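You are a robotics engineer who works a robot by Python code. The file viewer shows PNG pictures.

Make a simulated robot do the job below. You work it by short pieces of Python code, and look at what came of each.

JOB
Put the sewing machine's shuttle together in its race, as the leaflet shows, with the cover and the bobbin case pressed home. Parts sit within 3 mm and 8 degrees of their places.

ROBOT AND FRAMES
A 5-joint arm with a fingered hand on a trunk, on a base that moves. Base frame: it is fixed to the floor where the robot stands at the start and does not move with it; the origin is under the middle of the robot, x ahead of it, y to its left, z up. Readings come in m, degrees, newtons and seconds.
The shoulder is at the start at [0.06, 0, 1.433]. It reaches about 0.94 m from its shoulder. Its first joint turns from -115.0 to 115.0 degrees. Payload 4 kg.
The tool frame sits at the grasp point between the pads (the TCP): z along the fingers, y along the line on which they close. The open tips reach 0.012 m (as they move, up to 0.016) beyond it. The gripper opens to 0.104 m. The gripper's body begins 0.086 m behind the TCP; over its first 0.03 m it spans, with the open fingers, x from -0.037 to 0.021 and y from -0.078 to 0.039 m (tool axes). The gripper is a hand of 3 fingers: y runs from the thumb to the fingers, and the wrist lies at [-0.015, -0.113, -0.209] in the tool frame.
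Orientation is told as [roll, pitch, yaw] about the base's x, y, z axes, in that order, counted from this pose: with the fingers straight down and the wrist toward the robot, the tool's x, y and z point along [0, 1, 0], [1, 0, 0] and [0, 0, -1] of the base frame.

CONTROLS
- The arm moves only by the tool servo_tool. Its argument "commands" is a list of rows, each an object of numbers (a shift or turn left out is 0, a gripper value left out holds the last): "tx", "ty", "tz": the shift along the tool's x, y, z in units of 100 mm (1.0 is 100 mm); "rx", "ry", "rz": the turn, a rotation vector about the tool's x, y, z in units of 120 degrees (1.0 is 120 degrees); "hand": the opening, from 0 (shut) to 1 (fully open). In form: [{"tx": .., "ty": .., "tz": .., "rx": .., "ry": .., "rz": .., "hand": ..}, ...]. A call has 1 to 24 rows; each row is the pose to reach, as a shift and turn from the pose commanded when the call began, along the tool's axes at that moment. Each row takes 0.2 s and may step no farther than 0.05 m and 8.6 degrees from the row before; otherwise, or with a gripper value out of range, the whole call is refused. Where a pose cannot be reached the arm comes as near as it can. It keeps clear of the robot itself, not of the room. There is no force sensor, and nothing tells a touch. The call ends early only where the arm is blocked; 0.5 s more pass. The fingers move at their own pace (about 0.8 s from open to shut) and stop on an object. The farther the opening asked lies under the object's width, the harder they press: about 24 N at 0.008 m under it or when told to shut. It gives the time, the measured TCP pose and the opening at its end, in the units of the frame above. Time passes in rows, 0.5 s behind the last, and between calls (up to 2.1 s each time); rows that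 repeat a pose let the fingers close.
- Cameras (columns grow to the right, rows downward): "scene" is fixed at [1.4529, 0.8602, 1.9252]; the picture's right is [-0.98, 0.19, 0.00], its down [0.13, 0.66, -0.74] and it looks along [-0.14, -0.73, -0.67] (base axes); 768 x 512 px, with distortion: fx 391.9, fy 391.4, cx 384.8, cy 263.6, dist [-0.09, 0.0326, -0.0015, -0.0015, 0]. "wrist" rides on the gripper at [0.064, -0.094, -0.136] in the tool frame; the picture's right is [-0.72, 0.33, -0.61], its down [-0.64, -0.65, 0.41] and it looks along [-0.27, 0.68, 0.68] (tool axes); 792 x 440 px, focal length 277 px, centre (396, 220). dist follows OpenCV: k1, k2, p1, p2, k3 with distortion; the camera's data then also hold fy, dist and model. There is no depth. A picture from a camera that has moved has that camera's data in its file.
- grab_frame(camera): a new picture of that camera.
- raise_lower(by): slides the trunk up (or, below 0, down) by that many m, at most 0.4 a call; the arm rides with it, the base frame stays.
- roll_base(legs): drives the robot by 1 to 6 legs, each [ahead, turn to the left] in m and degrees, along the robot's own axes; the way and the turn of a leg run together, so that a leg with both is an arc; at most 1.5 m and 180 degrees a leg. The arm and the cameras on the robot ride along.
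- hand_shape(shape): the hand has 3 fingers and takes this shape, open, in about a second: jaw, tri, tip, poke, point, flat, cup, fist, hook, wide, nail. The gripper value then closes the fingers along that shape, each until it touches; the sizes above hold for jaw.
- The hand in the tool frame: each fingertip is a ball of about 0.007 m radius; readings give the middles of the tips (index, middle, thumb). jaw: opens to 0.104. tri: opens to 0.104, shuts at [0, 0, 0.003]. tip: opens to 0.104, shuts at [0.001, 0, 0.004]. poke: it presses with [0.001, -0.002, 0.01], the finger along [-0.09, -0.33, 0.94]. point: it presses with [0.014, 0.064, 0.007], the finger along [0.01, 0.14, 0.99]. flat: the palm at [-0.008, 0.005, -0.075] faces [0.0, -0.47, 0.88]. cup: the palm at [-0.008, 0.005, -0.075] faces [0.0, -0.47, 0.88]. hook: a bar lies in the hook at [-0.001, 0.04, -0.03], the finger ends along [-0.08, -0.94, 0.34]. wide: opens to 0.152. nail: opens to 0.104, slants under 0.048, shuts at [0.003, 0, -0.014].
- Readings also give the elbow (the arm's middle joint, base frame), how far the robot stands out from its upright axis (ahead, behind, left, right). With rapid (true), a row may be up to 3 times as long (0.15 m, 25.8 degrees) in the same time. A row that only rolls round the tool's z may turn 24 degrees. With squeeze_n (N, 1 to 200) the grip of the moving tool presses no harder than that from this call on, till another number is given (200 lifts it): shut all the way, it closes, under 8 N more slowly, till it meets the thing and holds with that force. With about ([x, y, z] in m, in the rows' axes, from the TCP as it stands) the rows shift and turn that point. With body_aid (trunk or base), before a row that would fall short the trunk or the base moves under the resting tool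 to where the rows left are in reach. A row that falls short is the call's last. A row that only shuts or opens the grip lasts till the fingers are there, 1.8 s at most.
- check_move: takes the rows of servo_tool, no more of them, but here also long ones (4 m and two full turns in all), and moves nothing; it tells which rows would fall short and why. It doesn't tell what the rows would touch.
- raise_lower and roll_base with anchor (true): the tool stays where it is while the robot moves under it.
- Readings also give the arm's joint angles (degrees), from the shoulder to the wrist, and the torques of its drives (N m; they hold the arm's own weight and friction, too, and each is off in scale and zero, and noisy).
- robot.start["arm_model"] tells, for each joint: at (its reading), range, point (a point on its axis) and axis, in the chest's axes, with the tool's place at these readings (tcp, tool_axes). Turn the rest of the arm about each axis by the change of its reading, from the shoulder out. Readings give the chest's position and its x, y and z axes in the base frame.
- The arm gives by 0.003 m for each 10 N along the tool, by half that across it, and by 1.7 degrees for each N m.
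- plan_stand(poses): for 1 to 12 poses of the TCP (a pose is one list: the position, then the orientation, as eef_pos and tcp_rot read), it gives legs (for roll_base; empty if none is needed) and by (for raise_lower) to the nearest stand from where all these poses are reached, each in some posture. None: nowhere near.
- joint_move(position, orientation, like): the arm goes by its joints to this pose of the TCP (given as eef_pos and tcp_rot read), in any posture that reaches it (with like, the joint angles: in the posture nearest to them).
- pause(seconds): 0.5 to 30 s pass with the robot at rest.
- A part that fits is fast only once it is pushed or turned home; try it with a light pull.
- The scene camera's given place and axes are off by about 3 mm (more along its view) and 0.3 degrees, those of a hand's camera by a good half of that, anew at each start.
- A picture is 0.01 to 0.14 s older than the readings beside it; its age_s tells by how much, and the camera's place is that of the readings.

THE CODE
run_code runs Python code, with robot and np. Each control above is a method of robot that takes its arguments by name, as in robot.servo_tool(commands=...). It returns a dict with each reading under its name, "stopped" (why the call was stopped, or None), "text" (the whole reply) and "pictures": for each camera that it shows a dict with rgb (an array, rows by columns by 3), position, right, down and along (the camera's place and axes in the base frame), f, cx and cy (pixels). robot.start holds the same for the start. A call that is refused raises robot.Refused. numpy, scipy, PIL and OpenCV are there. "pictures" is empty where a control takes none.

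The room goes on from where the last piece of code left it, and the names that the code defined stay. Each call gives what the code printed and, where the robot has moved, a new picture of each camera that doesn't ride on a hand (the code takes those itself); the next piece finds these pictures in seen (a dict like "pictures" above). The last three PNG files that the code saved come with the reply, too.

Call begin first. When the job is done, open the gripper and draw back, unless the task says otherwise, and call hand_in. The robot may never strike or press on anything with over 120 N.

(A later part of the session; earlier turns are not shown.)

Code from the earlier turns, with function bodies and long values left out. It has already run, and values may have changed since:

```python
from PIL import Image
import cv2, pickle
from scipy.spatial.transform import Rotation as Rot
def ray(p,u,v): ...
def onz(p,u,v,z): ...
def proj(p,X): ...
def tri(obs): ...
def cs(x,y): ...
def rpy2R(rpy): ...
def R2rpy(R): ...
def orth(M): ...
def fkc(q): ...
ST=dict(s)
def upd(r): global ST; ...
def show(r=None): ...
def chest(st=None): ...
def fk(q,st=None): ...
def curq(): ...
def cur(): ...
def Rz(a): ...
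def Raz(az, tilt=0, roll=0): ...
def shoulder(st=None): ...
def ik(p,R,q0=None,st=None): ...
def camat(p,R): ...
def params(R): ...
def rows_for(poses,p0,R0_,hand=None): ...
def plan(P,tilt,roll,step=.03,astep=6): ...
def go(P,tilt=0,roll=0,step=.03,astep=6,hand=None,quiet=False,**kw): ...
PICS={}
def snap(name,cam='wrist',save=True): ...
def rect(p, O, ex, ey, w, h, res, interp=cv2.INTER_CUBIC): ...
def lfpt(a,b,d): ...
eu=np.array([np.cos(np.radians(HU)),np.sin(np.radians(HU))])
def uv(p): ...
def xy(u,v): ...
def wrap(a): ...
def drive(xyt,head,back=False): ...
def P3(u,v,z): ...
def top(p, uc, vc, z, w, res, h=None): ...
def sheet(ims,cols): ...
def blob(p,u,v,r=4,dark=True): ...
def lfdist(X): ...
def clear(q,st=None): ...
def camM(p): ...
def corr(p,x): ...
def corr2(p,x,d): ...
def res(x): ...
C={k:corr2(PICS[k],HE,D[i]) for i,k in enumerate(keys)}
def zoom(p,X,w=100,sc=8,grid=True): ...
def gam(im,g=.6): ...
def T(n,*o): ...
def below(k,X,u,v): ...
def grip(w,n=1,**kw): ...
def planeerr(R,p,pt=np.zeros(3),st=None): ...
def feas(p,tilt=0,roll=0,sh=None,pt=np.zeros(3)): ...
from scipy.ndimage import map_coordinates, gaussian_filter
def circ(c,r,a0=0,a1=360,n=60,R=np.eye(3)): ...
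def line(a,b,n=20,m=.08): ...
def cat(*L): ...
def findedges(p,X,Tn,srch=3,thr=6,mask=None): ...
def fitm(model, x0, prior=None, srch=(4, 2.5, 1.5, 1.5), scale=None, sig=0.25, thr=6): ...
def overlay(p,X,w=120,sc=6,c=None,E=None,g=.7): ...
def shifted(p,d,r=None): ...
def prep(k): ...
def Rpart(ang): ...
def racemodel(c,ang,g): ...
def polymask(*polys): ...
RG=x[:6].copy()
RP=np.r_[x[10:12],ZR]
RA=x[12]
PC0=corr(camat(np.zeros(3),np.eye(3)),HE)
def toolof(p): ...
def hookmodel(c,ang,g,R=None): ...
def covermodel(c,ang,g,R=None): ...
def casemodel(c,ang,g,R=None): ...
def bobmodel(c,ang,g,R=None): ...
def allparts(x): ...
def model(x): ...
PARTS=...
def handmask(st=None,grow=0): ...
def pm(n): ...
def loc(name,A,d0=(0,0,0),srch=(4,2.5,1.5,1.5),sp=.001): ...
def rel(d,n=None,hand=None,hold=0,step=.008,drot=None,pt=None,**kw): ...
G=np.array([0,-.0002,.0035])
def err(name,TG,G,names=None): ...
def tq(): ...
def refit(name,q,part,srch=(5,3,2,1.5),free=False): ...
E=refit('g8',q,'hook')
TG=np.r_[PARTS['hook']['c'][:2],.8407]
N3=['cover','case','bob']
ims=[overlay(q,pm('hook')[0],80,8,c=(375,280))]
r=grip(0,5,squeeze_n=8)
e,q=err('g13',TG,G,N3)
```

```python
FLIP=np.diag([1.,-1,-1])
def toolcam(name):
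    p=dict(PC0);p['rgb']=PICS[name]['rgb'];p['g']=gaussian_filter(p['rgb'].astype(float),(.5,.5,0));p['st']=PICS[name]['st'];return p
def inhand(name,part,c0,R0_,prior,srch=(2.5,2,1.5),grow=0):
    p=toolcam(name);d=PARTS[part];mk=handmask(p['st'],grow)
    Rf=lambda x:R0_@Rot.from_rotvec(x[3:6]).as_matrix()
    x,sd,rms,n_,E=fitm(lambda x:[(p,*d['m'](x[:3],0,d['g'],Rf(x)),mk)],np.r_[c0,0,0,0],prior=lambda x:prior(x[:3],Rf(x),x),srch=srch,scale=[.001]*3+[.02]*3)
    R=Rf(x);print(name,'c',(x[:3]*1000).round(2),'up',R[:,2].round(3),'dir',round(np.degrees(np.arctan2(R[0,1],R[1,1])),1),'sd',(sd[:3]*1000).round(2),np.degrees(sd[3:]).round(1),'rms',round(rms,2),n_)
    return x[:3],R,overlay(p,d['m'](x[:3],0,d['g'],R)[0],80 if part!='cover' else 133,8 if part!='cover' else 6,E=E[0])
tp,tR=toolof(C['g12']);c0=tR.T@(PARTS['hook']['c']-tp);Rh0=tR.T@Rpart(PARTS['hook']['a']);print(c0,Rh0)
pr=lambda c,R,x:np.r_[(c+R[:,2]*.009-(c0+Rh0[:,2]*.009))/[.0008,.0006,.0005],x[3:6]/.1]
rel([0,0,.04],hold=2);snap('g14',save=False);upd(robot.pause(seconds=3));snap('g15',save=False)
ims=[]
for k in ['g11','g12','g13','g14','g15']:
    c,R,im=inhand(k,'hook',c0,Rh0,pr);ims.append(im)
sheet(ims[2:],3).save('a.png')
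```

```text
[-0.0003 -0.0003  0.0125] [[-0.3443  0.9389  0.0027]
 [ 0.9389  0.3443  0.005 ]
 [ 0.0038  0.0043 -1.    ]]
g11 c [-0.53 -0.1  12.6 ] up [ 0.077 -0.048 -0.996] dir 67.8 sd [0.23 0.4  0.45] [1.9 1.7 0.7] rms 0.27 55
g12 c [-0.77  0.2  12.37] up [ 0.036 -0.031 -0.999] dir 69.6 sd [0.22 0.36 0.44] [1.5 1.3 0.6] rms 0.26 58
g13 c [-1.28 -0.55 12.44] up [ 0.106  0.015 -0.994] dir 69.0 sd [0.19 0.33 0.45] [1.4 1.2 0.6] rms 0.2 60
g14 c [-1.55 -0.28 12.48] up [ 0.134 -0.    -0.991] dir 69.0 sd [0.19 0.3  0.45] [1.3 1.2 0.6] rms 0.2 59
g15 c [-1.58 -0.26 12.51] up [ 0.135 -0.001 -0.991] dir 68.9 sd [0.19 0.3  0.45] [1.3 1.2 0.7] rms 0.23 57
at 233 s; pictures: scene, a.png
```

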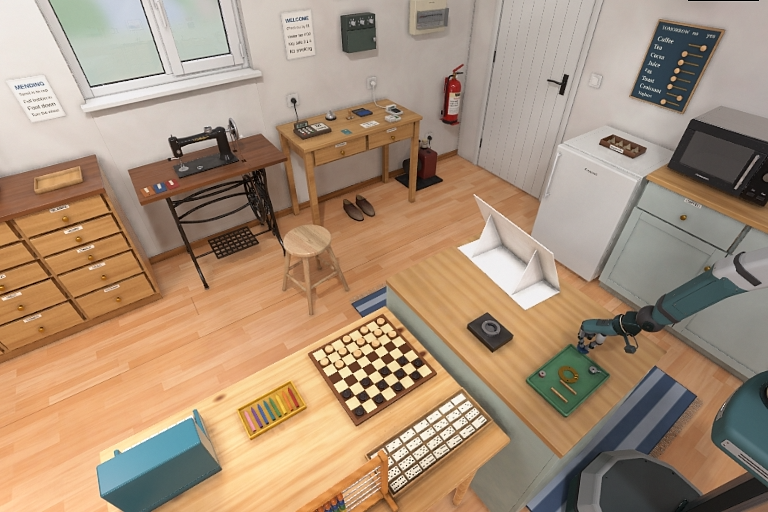

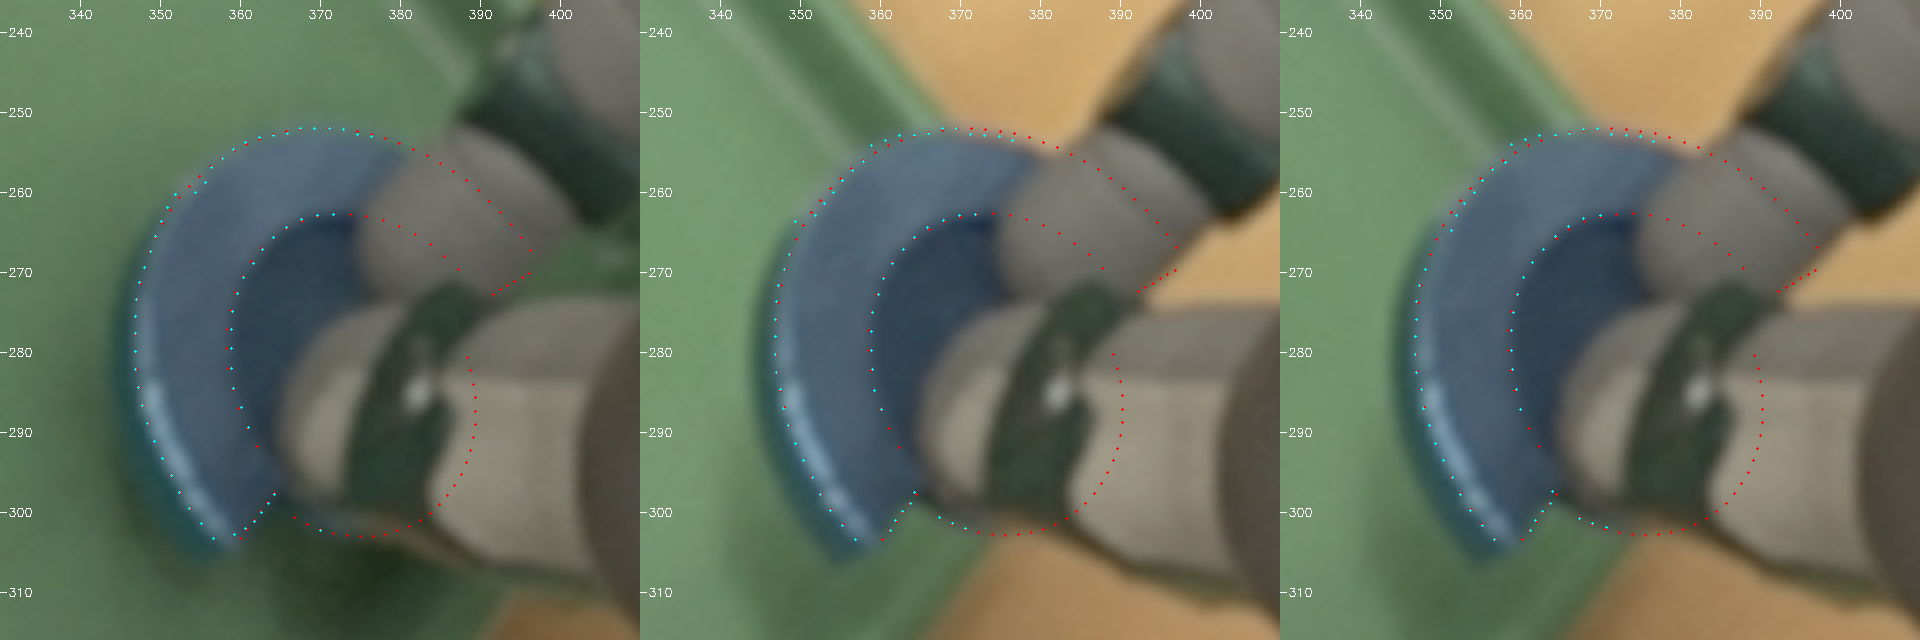

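```python
CH=np.array([-.0013,-.0003,.0125]);Rh=R.copy()
def goc(P,pt,tilt=0,roll=0,**kw):
    R,az=feas(P,tilt,roll,pt=pt);return go(np.array(P)-R@pt,tilt,roll,**kw)
go(np.r_[cur()[0][:2],.91],0,0,step=.015,quiet=True)
goc(RP+[0,0,.04],CH,0,3,step=.02);upd(robot.pause(seconds=.5))
def race_pts(inner=True):
    A=racemodel(RP,RA,RG)
    return A if inner else (np.r_[A[0][:70],A[0][120:]],np.r_[A[1][:70],A[1][120:]])
def partmask(c,R,r,h0,h1):
    pts=np.concatenate([circ(c+R[:,2]*h,r,n=40,R=R)[0] for h in (h0,h1)]);m=np.zeros((440,792),np.uint8)
    cv2.fillConvexPoly(m,cv2.convexHull(proj(PC0,pts).astype(np.int32)),1);return cv2.dilate(m,np.ones((7,7))).astype(bool)
def locr(name,A,extra=None,srch=(4,2.5,1.5,1.5),sp=.001):
    snap(name,save=False);p=prep(name);mk=handmask(p['st'])
    if extra is not None: mk=mk|extra
    x,sd,rms,n_,E=fitm(lambda x:[(shifted(p,x[:3],x[3:]),*A,mk)],np.zeros(6),prior=lambda x:np.r_[x[:3]/sp,x[3:]/.0012],srch=srch,scale=.001)
    q=shifted(p,x[:3],x[3:]);C[name]=q;q['E']=E[0];q['A']=A;tp,tR=toolof(q)
    print(name,'shift',(x[:3]*1000).round(2),'sd',(sd[:3]*1000).round(2),'rms',round(rms,2),n_,'read-vis',((ST['eef_pos']-tp)*1000).round(1),'tq',tq())
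    return q,tp,tR
HM=partmask(CH,Rh,.021,0,-.006)
q,tp,tR=locr('h1',race_pts(),HM)
print('hook - race',(tp+tR@CH-RP)*1000,'yaw',np.degrees(np.arctan2(*(tR@Rh)[1::-1,1]))-RA,(tR@Rh)[:,2])
Image.fromarray(overlay(q,q['A'][0],240,4,c=(350,280),E=q['E'])).save('b.png')
```

```text
t 238.4 pos [0.9325, 0.096, 0.9048] rpy [1.8, 0.3, -46.9] open 0.0014 q [-23.4, 68.6, 48.9, 26.5, 3.7] base [0.3484, 0.6631, -67.1] chestz 1.1465 stop None
h1 shift [-0.14  1.12 -0.56] sd [0.25 0.22 0.27] rms 0.27 133 read-vis [ 0.7 -2.2 -1.1] tq [  0.81 -29.96 -10.16  -0.46   0.09]
hook - race [-0.6874  4.4968 37.233 ] yaw -1.1305612011571995 [0.0805 0.0683 0.9944]
at 239 s; pictures: scene, b.png
```

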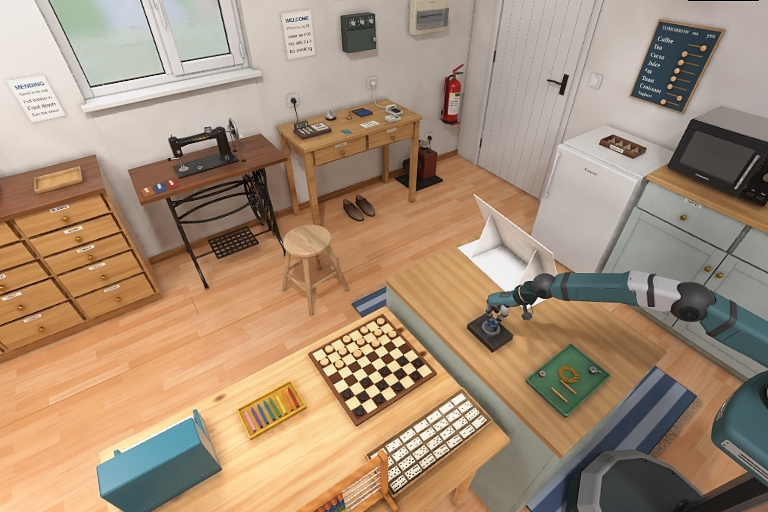

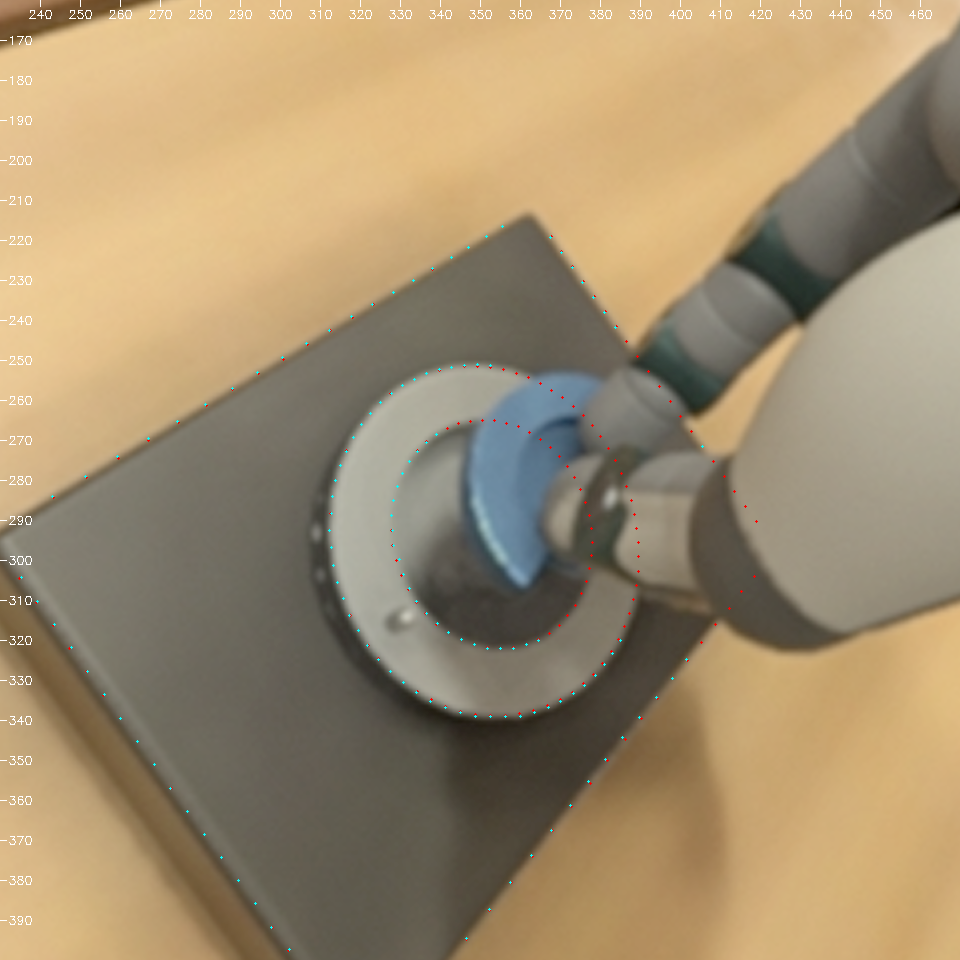

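```python
c,R,im=inhand('h1','hook',CH,Rh,pr);print(ST['fingertips'],ST['opening'])
ims=[im]
e=tp+tR@c-RP
rel(-e+[0,0,.016],step=.004,hold=2)
q,tp,tR=locr('h2',race_pts(),HM)
c,R,im=inhand('h2','hook',c,R,pr);ims.append(im)
print('hook - race',(tp+tR@c-RP)*1000,'yaw',np.degrees(np.arctan2(*(tR@R)[1::-1,1]))-RA,(tR@R)[:,2])
sheet(ims,2).save('a.png')
```

```text
h1 c [-2.13 -0.57 12.45] up [ 0.155  0.026 -0.988] dir 71.5 sd [0.2  0.37 0.45] [1.8 1.4 0.6] rms 0.19 57
[[0.001, 0.0068, 0.0038], [-0.0095, -0.0031, -0.0537], [-0.0002, -0.0091, 0.003]] 0.0014
h2 shift [0.23 1.24 0.66] sd [0.23 0.2  0.23] rms 0.24 129 read-vis [-0.6 -0.6 -0. ] tq [  0.78 -31.11 -10.    -0.5    0.11]
h2 c [-2.22 -0.54 12.44] up [ 0.183  0.04  -0.982] dir 71.4 sd [0.18 0.32 0.45] [1.4 1.1 0.5] rms 0.2 59
hook - race [ 0.0194 -1.3481 15.6656] yaw 1.4460785319542104 [0.1444 0.0715 0.9869]
at 241 s; pictures: scene, a.png
```

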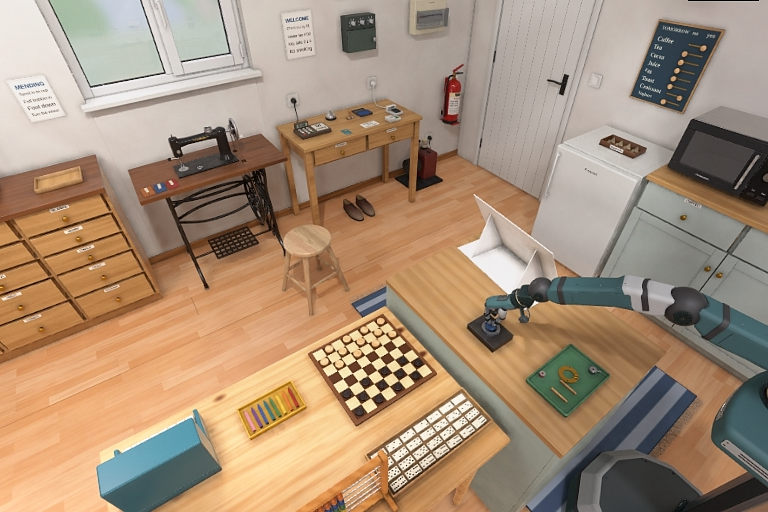

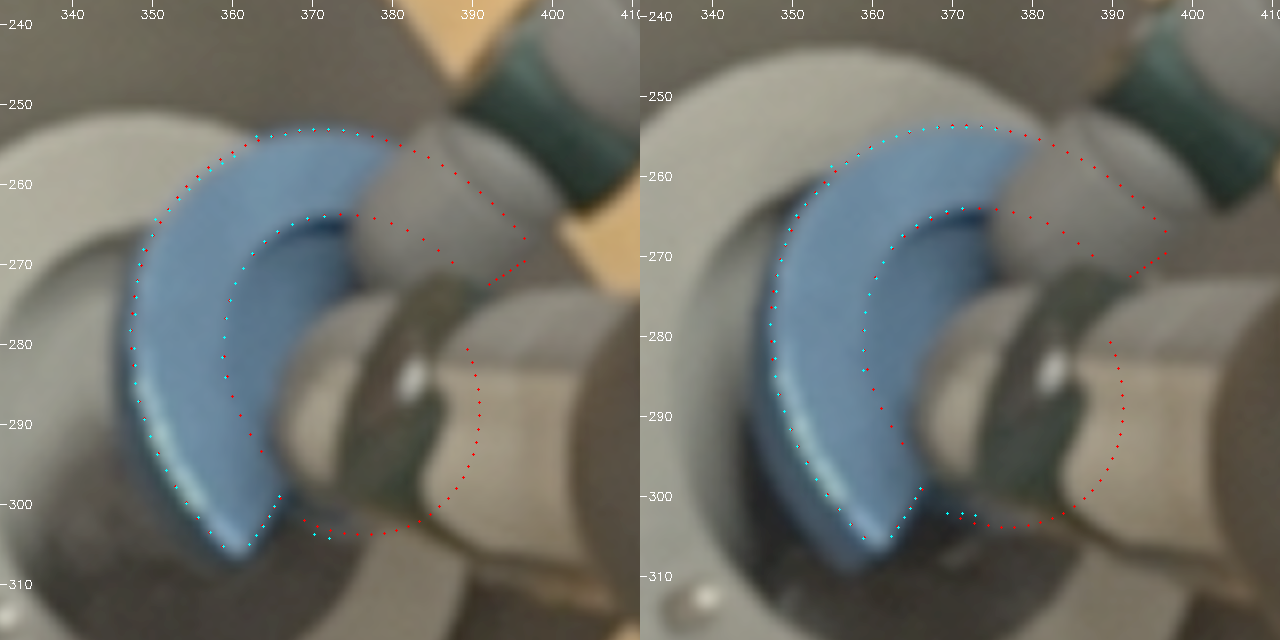

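```python
def turn(pt,dtilt=0,droll=0,d=(0,0,0),n=2,hold=2):
    p0,Rc=cur();az,t,ro=params(Rc);P=p0+Rc@pt
    Ra=feas(P,t,ro,pt=pt)[0];poses=[]
    for i in range(1,n+1):
        f=i/n;Pn=P+np.array(d)*f;Rn=feas(Pn,t+dtilt*f,ro+droll*f,pt=pt)[0]@Ra.T@Rc;poses.append((Pn-Rn@pt,Rn))
    r=upd(robot.servo_tool(commands=rows_for(poses+[poses[-1]]*hold,p0,Rc)))
    if r['stopped']: print('STOP',r['text'])
def hookstate(name):
    global c,R
    q,tp,tR=locr(name,race_pts(),HM);c,R,im=inhand(name,'hook',c,R,pr)
    W=tR@R;e=tp+tR@c-RP-W[:,2]*.0045;Rr=Rpart(RA)
    print('  bottom - race (race axes)',(Rr.T@e*1000).round(2),'yaw',round(np.degrees(np.arctan2(*W[1::-1,1]))-RA,1),'up',(Rr.T@W[:,2]).round(3))
    return e,im
turn(c,0,3);e,im=hookstate('h3')
rel(-e+[0,0,.006],step=.002,hold=2);e,im=hookstate('h4')
Image.fromarray(im).save('b.png')
```

```text
h3 shift [ 0.09  2.1  -0.03] sd [0.23 0.2  0.23] rms 0.26 129 read-vis [ 1.8 -1.6  0.9] tq [  0.79 -30.66 -10.19  -0.46   0.07]
h3 c [-2.16 -0.92 12.4 ] up [ 0.151  0.051 -0.987] dir 71.4 sd [0.18 0.31 0.45] [1.3 1.  0.6] rms 0.21 58
  bottom - race (race axes) [ 0.94 -1.59 12.19] yaw -1.0 up [0.028 0.106 0.994]
h4 shift [-0.19  2.56  0.26] sd [0.23 0.19 0.23] rms 0.28 107 read-vis [ 1.3 -1.8  0.5] tq [  0.59 -30.4   -9.8   -0.45   0.1 ]
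h4 c [-2.14 -0.27 12.42] up [ 0.158  0.002 -0.987] dir 71.3 sd [0.19 0.37 0.45] [1.8 1.3 0.6] rms 0.12 53
  bottom - race (race axes) [ 0.71 -0.41  5.61] yaw -1.1 up [-0.021  0.098  0.995]
at 243 s; pictures: scene, b.png
```

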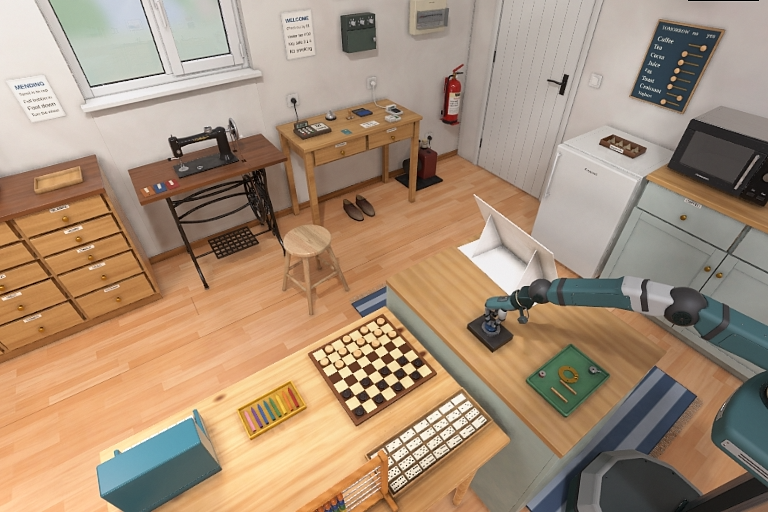

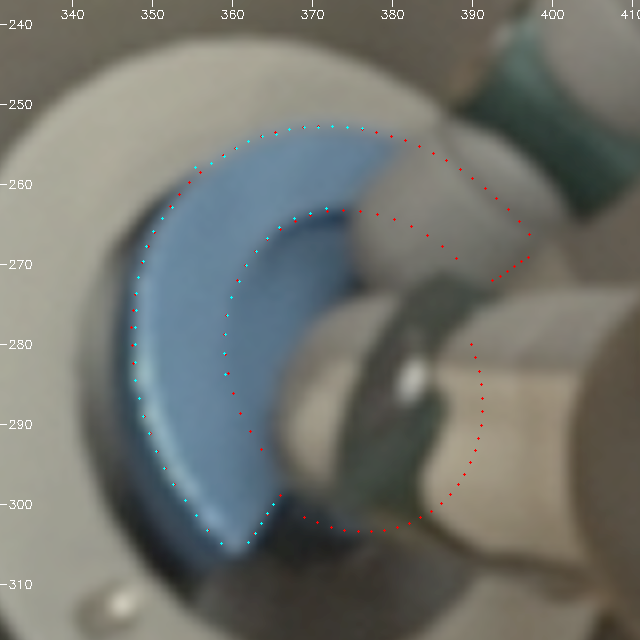

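```python
ims=[]
for zt in (.0025,.001,-.001,-.003,-.004):
    d=np.r_[-e[:2]*.7,zt-e[2]];rel(d,step=.002,hold=2);e,im=hookstate('h5');ims.append(im)
    if tq()[3]>-.33: print('contact');break
sheet(ims,3).save('a.png')
```

```text
h5 shift [ 0.45  0.97 -0.22] sd [0.23 0.2  0.25] rms 0.36 88 read-vis [-0.7 -0.4  0.6] tq [  1.4  -29.41  -9.94  -0.62   0.06]
h5 c [-3.08  0.25 12.36] up [ 0.156 -0.083 -0.984] dir 71.8 sd [0.19 0.35 0.45] [1.9 1.5 0.6] rms 0.18 53
  bottom - race (race axes) [ 2.93 -1.09  2.81] yaw -0.6 up [-0.099  0.07   0.993]
h5 shift [-0.21  1.64 -0.69] sd [0.23 0.19 0.23] rms 0.32 106 read-vis [-0.5 -2.   1. ] tq [  2.11 -28.34  -9.29  -0.27   0.02]
h5 c [-2.66  0.52 12.37] up [ 0.27  -0.19  -0.944] dir 76.5 sd [0.18 0.33 0.47] [2.7 1.8 0.7] rms 0.36 47
  bottom - race (race axes) [0.39 0.22 1.5 ] yaw 4.2 up [-0.238  0.148  0.96 ]
contact
at 246 s; pictures: scene, a.png
```

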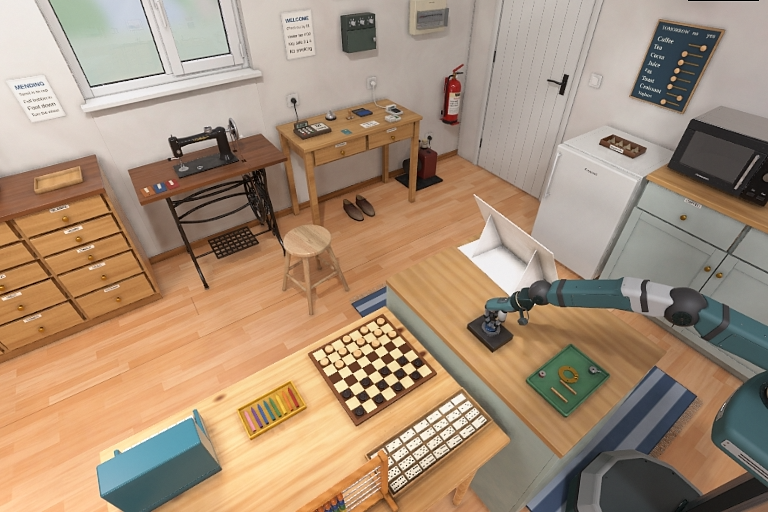

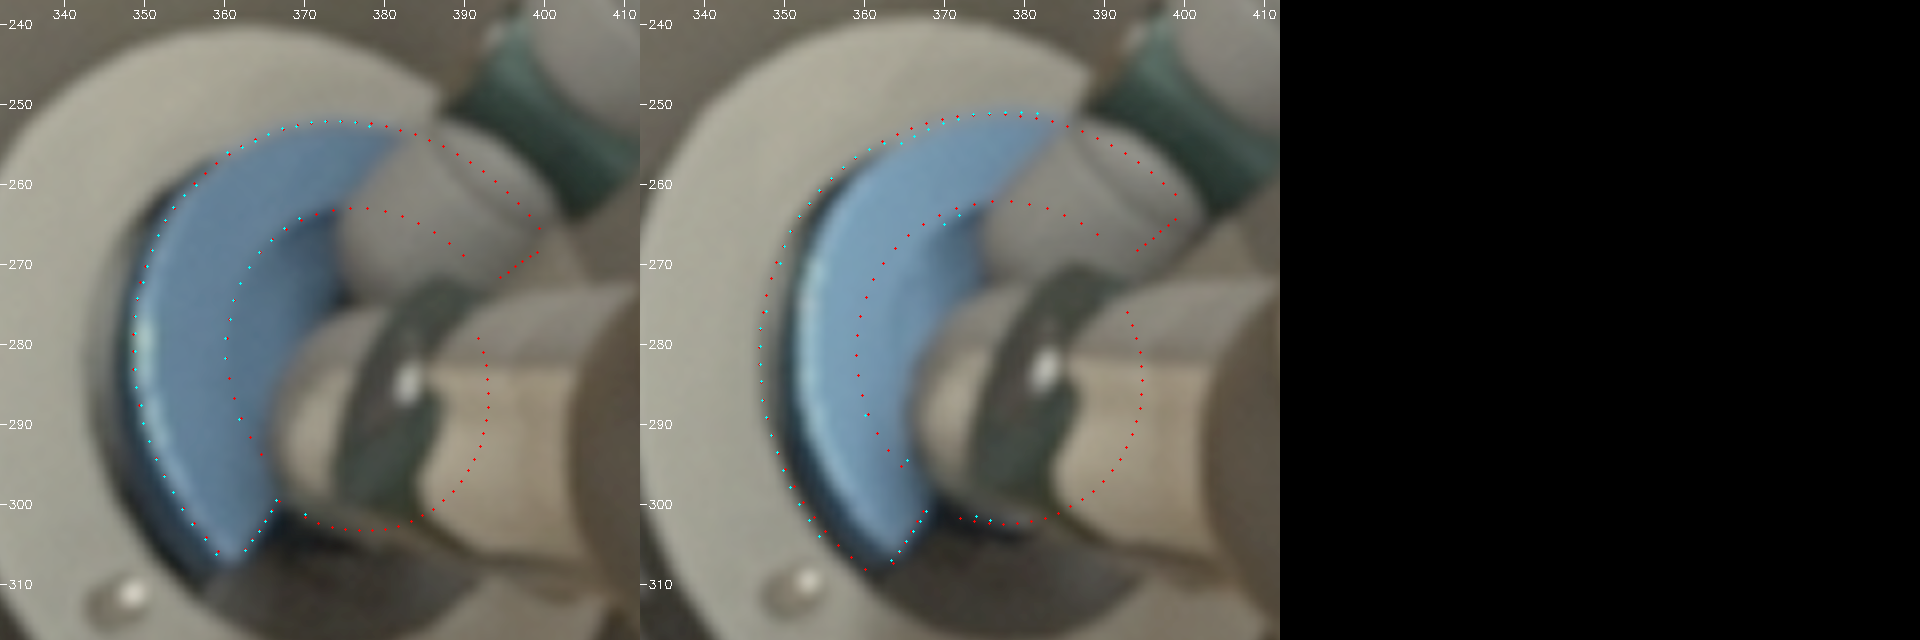

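```python
print(ST['fingertips'],ST['opening'],tq())
pr2=lambda c,R,x:np.r_[(c+R[:,2]*.009-(c0+Rh0[:,2]*.009))/[.002,.001,.002],x[3:6]/.2]
c,R,im=inhand('h5','hook',np.array([-.003,0,.0105]),Rh,pr2,srch=(2,1.5,1.5,1.5))
q=C['h5'];tp,tR=toolof(q);W=tR@R;print(Rpart(RA).T@(tp+tR@c-RP)*1000,Rpart(RA).T@W)
sheet([im,overlay(q,q['A'][0],106,6,c=(378,285),E=q['E']),gam(zoom(seen['scene'],(492,325),53,12)[0])],3).save('b.png')
```

```text
[[0.0007, 0.0064, 0.0031], [-0.0094, -0.0028, -0.056], [0.0004, -0.0077, 0.0028]] 0.0023 [  2.11 -28.34  -9.29  -0.27   0.02]
h5 c [-4.5   1.69 11.68] up [ 0.154 -0.146 -0.977] dir 71.6 sd [0.35 0.62 0.88] [2.5 2.3 0.6] rms 0.13 49
[ 1.0019 -0.5491  6.3873] [[ 0.9868  0.0152 -0.1611]
 [-0.0075  0.9988  0.0486]
 [ 0.1616 -0.0467  0.9857]]
at 246 s; pictures: b.png
```

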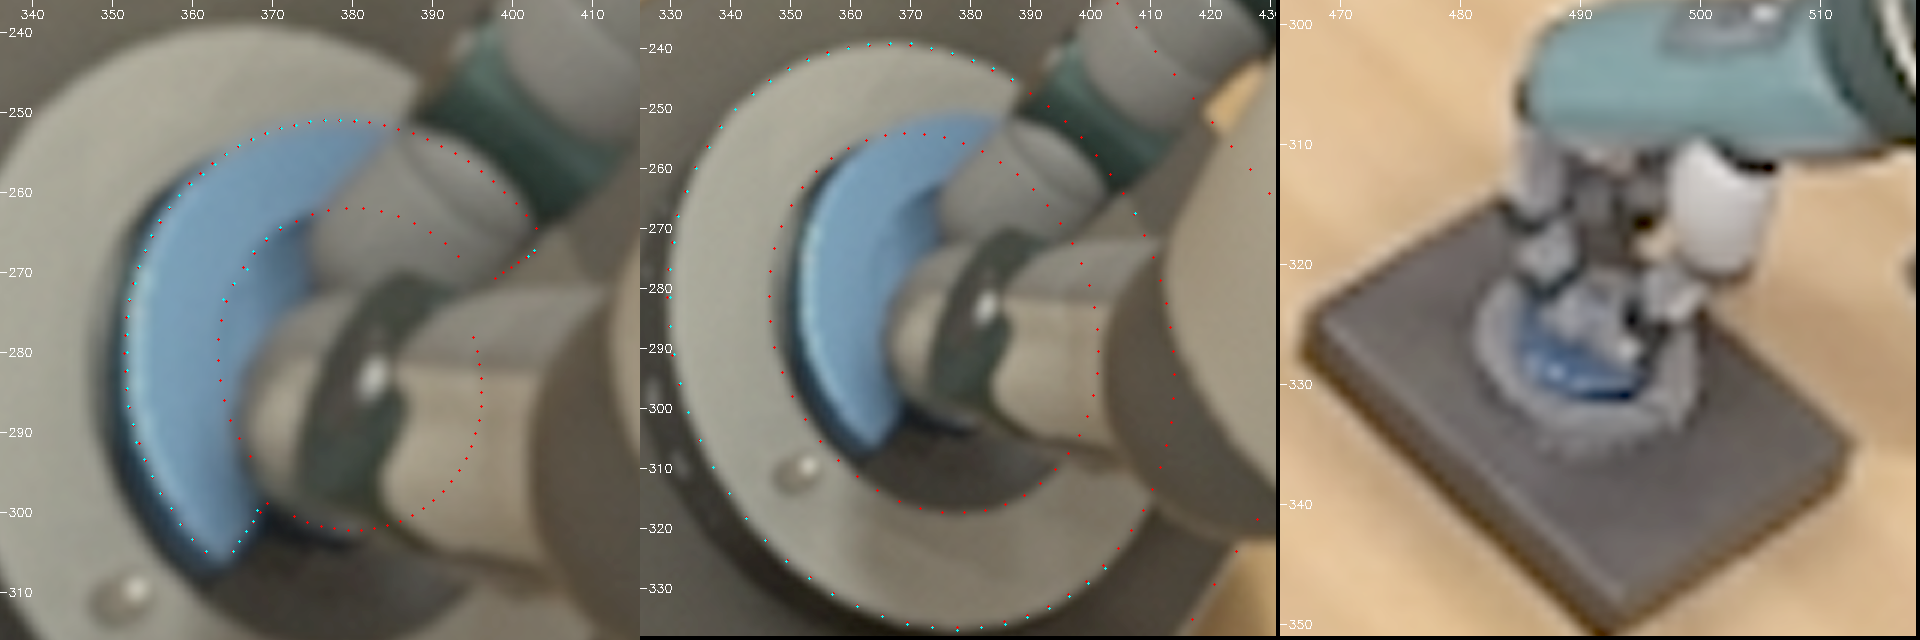

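```python
def hookstate(name):
    global c,R
    q,tp,tR=locr(name,race_pts(False),HM);c,R,im=inhand(name,'hook',c,R,pr2,srch=(2,1.5,1.5))
    W=tR@R;e=tp+tR@c-RP-W[:,2]*.0057;Rr=Rpart(RA)
    print('  bottom - race (race axes)',(Rr.T@e*1000).round(2),'yaw',round(np.degrees(np.arctan2(*W[1::-1,1]))-RA,1),'up',(Rr.T@W[:,2]).round(3),'tool',(Rr.T@(tp-RP)*1000).round(1),ST['fingertips'])
    return e,im
rel(Rpart(RA)@np.array([-.0013,.0004,-.001]),hold=2);e,im=hookstate('h6')
sheet([im,gam(zoom(C['h6'],(378,285),106,6)[0])],2).save('a.png')
```

```text
h6 shift [-0.87  1.98 -0.03] sd [0.23 0.19 0.23] rms 0.25 104 read-vis [ 0.8 -2.2  0.5] tq [  1.63 -28.23  -9.04  -0.28   0.02]
h6 c [-3.08  0.65 10.98] up [ 0.299 -0.022 -0.954] dir 72.9 sd [0.45 0.66 1.33] [2.8 1.7 0.8] rms 0.18 41
  bottom - race (race axes) [-1.24 -0.34  1.09] yaw 0.9 up [-0.085  0.227  0.97 ] tool [-3.   3.1 17.8] [[0.002, 0.0043, 0.0028], [-0.0094, -0.0028, -0.056], [0.0013, -0.0049, 0.0023]]
at 247 s; pictures: scene, a.png
```

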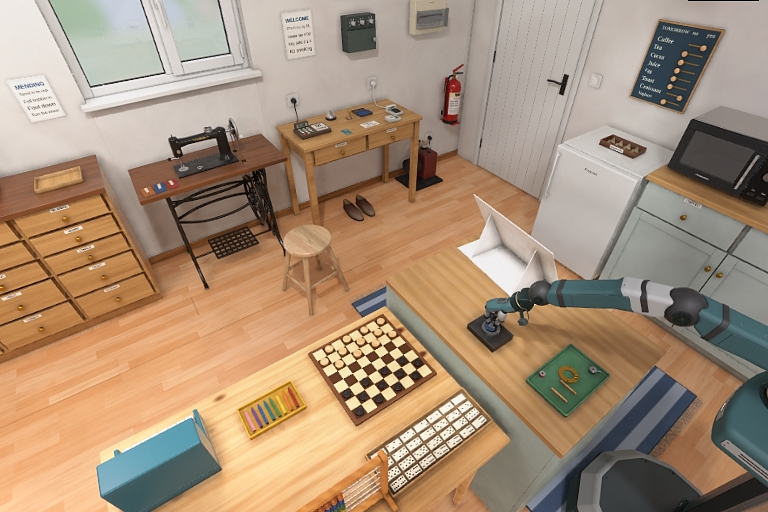

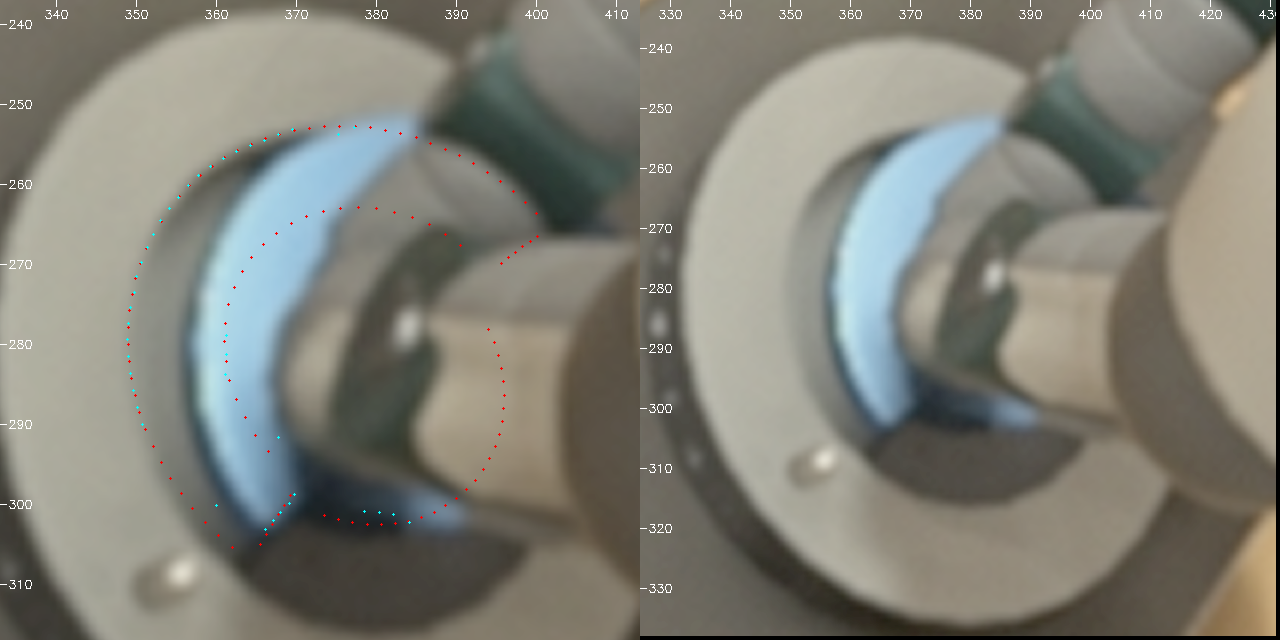

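```python
rel([0,0,.003],n=3,hand=.018/.104,hold=3)
rel([0,0,.025],step=.005,hold=1)
rel(np.r_[-eu*.025,0],hold=2)
q,tp,tR=locr('h7',race_pts(False))
sheet([gam(zoom(q,RP,106,8)[0])],1).save('b.png')
```

```text
h7 shift [-0.44  2.04  0.6 ] sd [0.25 0.21 0.24] rms 0.33 122 read-vis [ 0.1 -2.9 -0.2] tq [  0.56 -30.24  -9.67  -0.48   0.11]
at 251 s; pictures: scene, b.png
```

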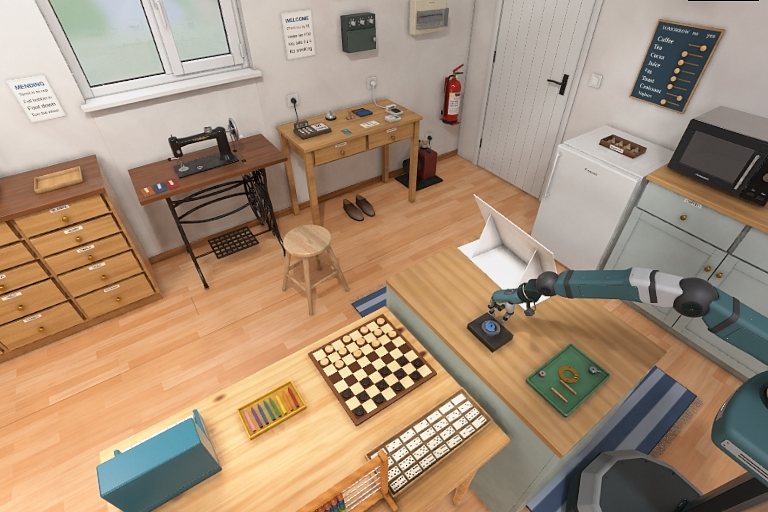

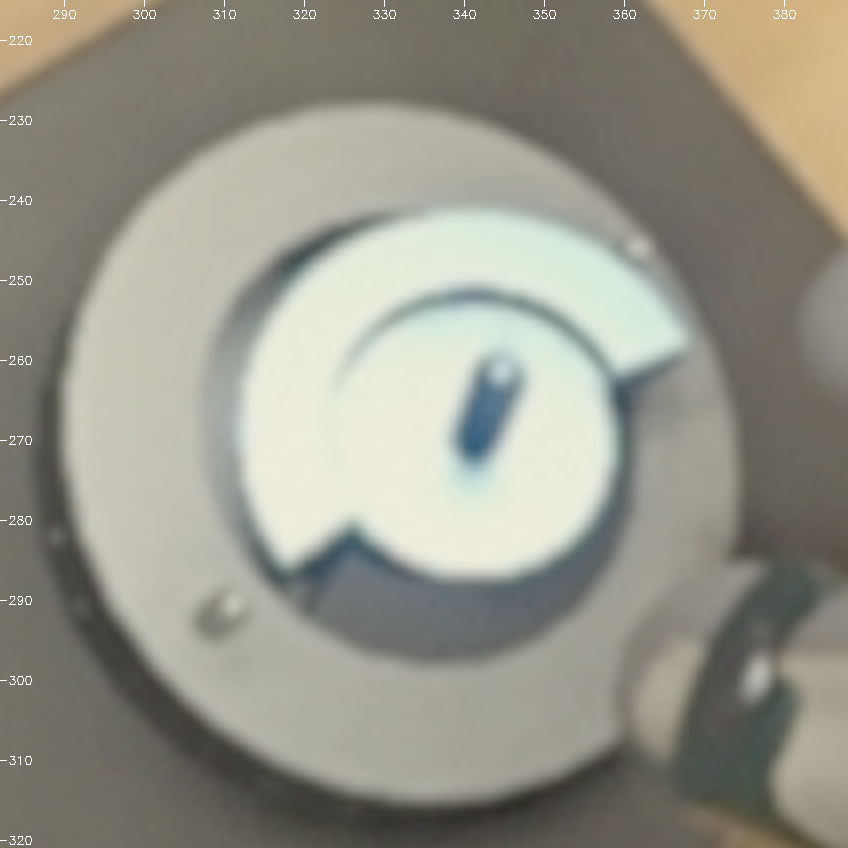

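```python
go(P3(.415,-.45,.905),10,0,step=.015);upd(robot.pause(seconds=.5));q8,_,_=locr('h8',race_pts(False))
go(P3(.40,-.42,.915),-8,25,step=.015);upd(robot.pause(seconds=.5));q9,_,_=locr('h9',race_pts(False))
def partfit(names,part,c0,R0_,srch=(4,3,2,1.5,1.5),extra=None):
    d=PARTS[part];Rf=lambda x:Rot.from_rotvec(x[3:6]).as_matrix()@R0_
    mks=[handmask(C[k]['st']) for k in names]
    x,sd,rms,n_,E=fitm(lambda x:[(C[k],*d['m'](x[:3],0,d['g'],Rf(x)),m) for k,m in zip(names,mks)],np.r_[c0,0,0,0],srch=srch,scale=[.001]*3+[.02]*3,prior=lambda x:np.r_[(x[:3]-c0)/.01,x[3:]/.3])
    W=Rf(x);Rr=Rpart(RA)
    print(part,'c - race (race axes)',(Rr.T@(x[:3]-RP)*1000).round(2),'yaw',round(np.degrees(np.arctan2(*W[1::-1,1]))-RA,1),'up',(Rr.T@W[:,2]).round(3),'sd',(sd[:3]*1000).round(2),np.degrees(sd[3:]).round(1),'rms',round(rms,2),n_)
    return x[:3],W,[overlay(C[k],d['m'](x[:3],0,d['g'],W)[0],106,6,c=proj(C[k],RP)[0],E=e) for k,e in zip(names,E)]
Rr=Rpart(RA)
cw,W,ims=partfit(['h7','h8','h9'],'hook',RP+Rr@np.array([1,-1,5.5])*.001,Rr@Rot.from_rotvec([-.22,-.1,0]).as_matrix())
sheet(ims,3).save('a.png')
```

```text
t 252.9 pos [0.9056, 0.061, 0.9042] rpy [0.1, -10.1, -47.4] open 0.0202 q [-20.3, 64.6, 61.4, 7.7, 0.5] base [0.3484, 0.6631, -67.1] chestz 1.1465 stop None
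h8 shift [ 0.18 -0.17 -1.98] sd [0.23 0.19 0.25] rms 0.48 126 read-vis [-0.1 -0.7  1. ] tq [  0.75 -28.86  -9.8   -0.49   0.09]
t 255.0 pos [0.8791, 0.0818, 0.9159] rpy [12.0, 10.2, -69.4] open 0.0202 q [-18.8, 65.3, 52.4, 34.3, 25.8] base [0.3484, 0.6631, -67.1] chestz 1.1465 stop None
h9 shift [ 0.22  1.17 -1.41] sd [0.27 0.26 0.24] rms 0.17 138 read-vis [ 0.9 -0.6  0.7] tq [  0.81 -29.31  -9.71  -0.37   0.04]
hook c - race (race axes) [ 0.65 -2.25  7.5 ] yaw -6.9 up [-0.178  0.238  0.955] sd [0.09 0.15 0.28] [0.5 0.7 0.4] rms 0.38 302
at 255 s; pictures: scene, a.png
```

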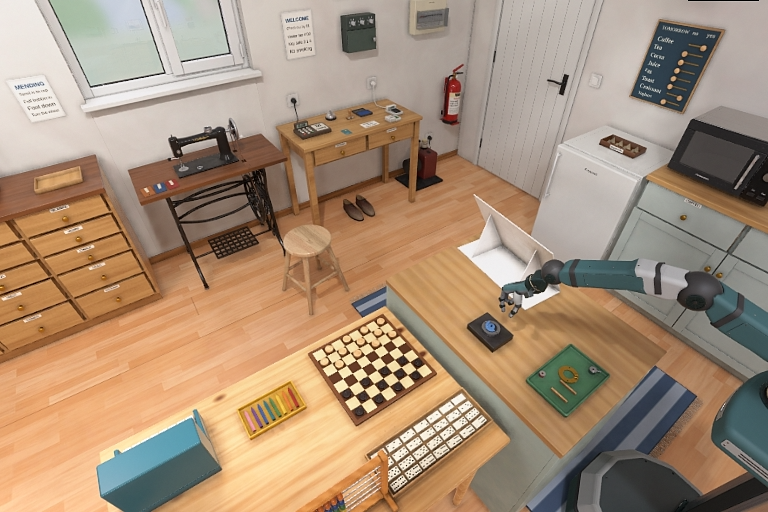

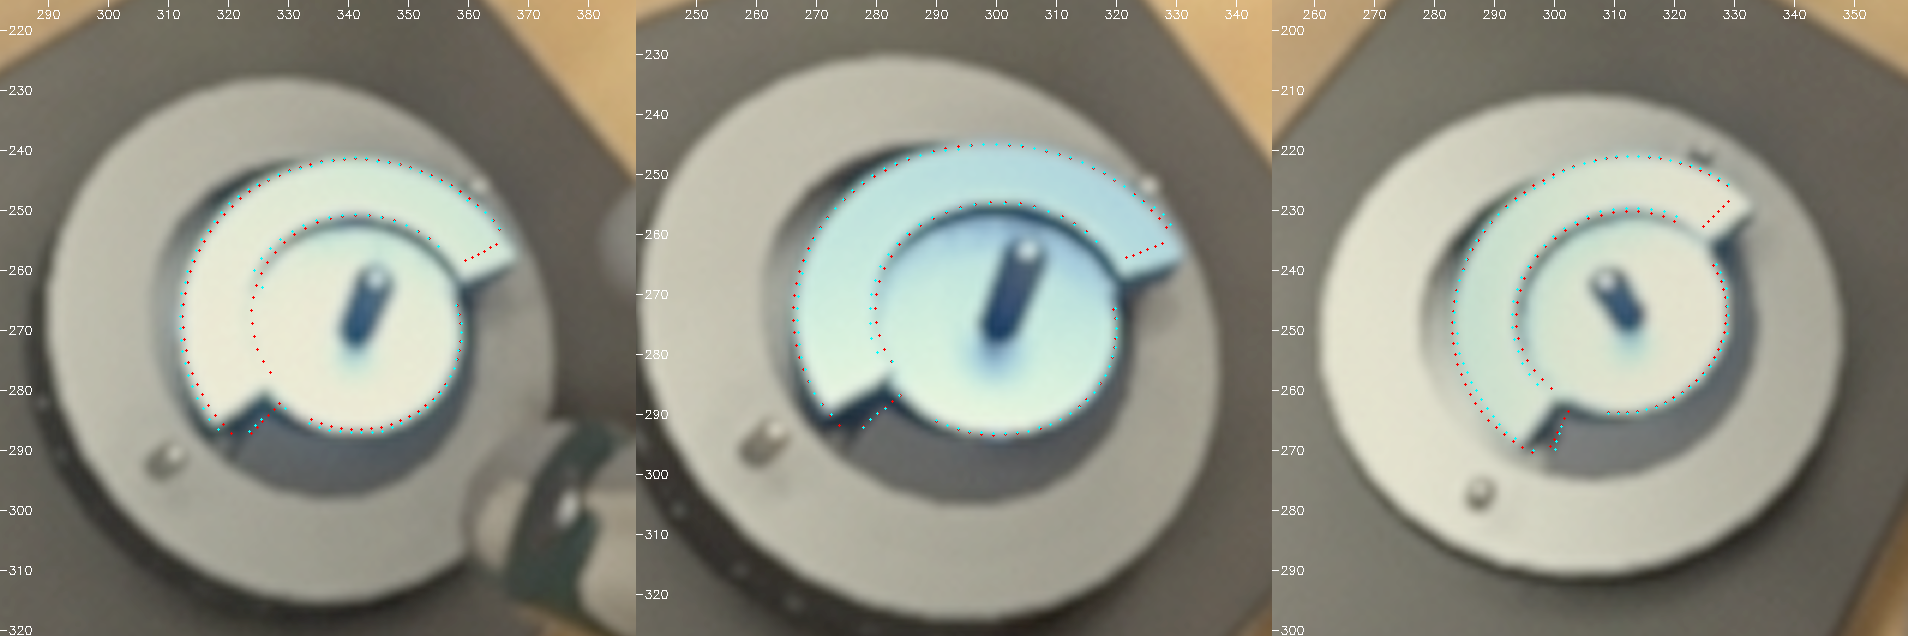

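```python
def TR(n,*o):
    X,r=tri([(C[k],u,v) for k,u,v in o]);print(n,(Rpart(RA).T@(X-RP)*1000).round(1),[x.tolist() for x in r]);return X
a=TR('tip',('h7',344.5,261.3),('h8',305.3,262.5),('h9',308.7,241.7))
b=TR('base',('h7',341,270.5),('h8',299.8,275.5),('h9',312.7,248))
TR('far',('h7',368,258),('h8',332,265),('h9',333.5,229))
TR('near',('h7',318,286.5),('h8',272,291),('h9',296,269.5))
TR('pin near',('h7',311,290.5),('h8',263.3,292.5),('h9',287.7,276.5))
TR('pin far',('h7',361.7,245.8),('h8',325.5,251.8))
cw,W,ims=partfit(['h7','h8','h9'],'hook',cw,W@Rz(-8),srch=(2,1.5,1.5))
sheet([gam(zoom(C[k],RP,106,6)[0],1.3) for k in ['h7','h8','h9']]+ims,3).save('b.png')
```

```text
tip [-1.4  0.4 18.4] [[0.5, -0.3], [-0.3, 0.3], [-0.2, 0.0]]
base [ 1.8 -3.5  1.8] [[0.3, -0.5], [0.1, 0.6], [-0.3, 0.1]]
far [ 21.1 -10.1  10.5] [[0.4, 0.1], [-0.5, -0.2], [0.2, 0.1]]
near [-18.3  -1.4  -0.5] [[0.6, -0.3], [-0.3, 0.6], [-0.4, -0.1]]
pin near [-27.6   0.1   8. ] [[0.6, -0.4], [-0.5, 0.5], [-0.3, 0.0]]
pin far [25.2  0.1  8.8] [[0.3, -0.0], [-0.3, -0.0]]
hook c - race (race axes) [ 0.36 -2.17  7.88] yaw -15.8 up [-0.18   0.252  0.951] sd [0.08 0.14 0.27] [0.6 0.5 0.2] rms 0.34 327
at 255 s; pictures: b.png
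```

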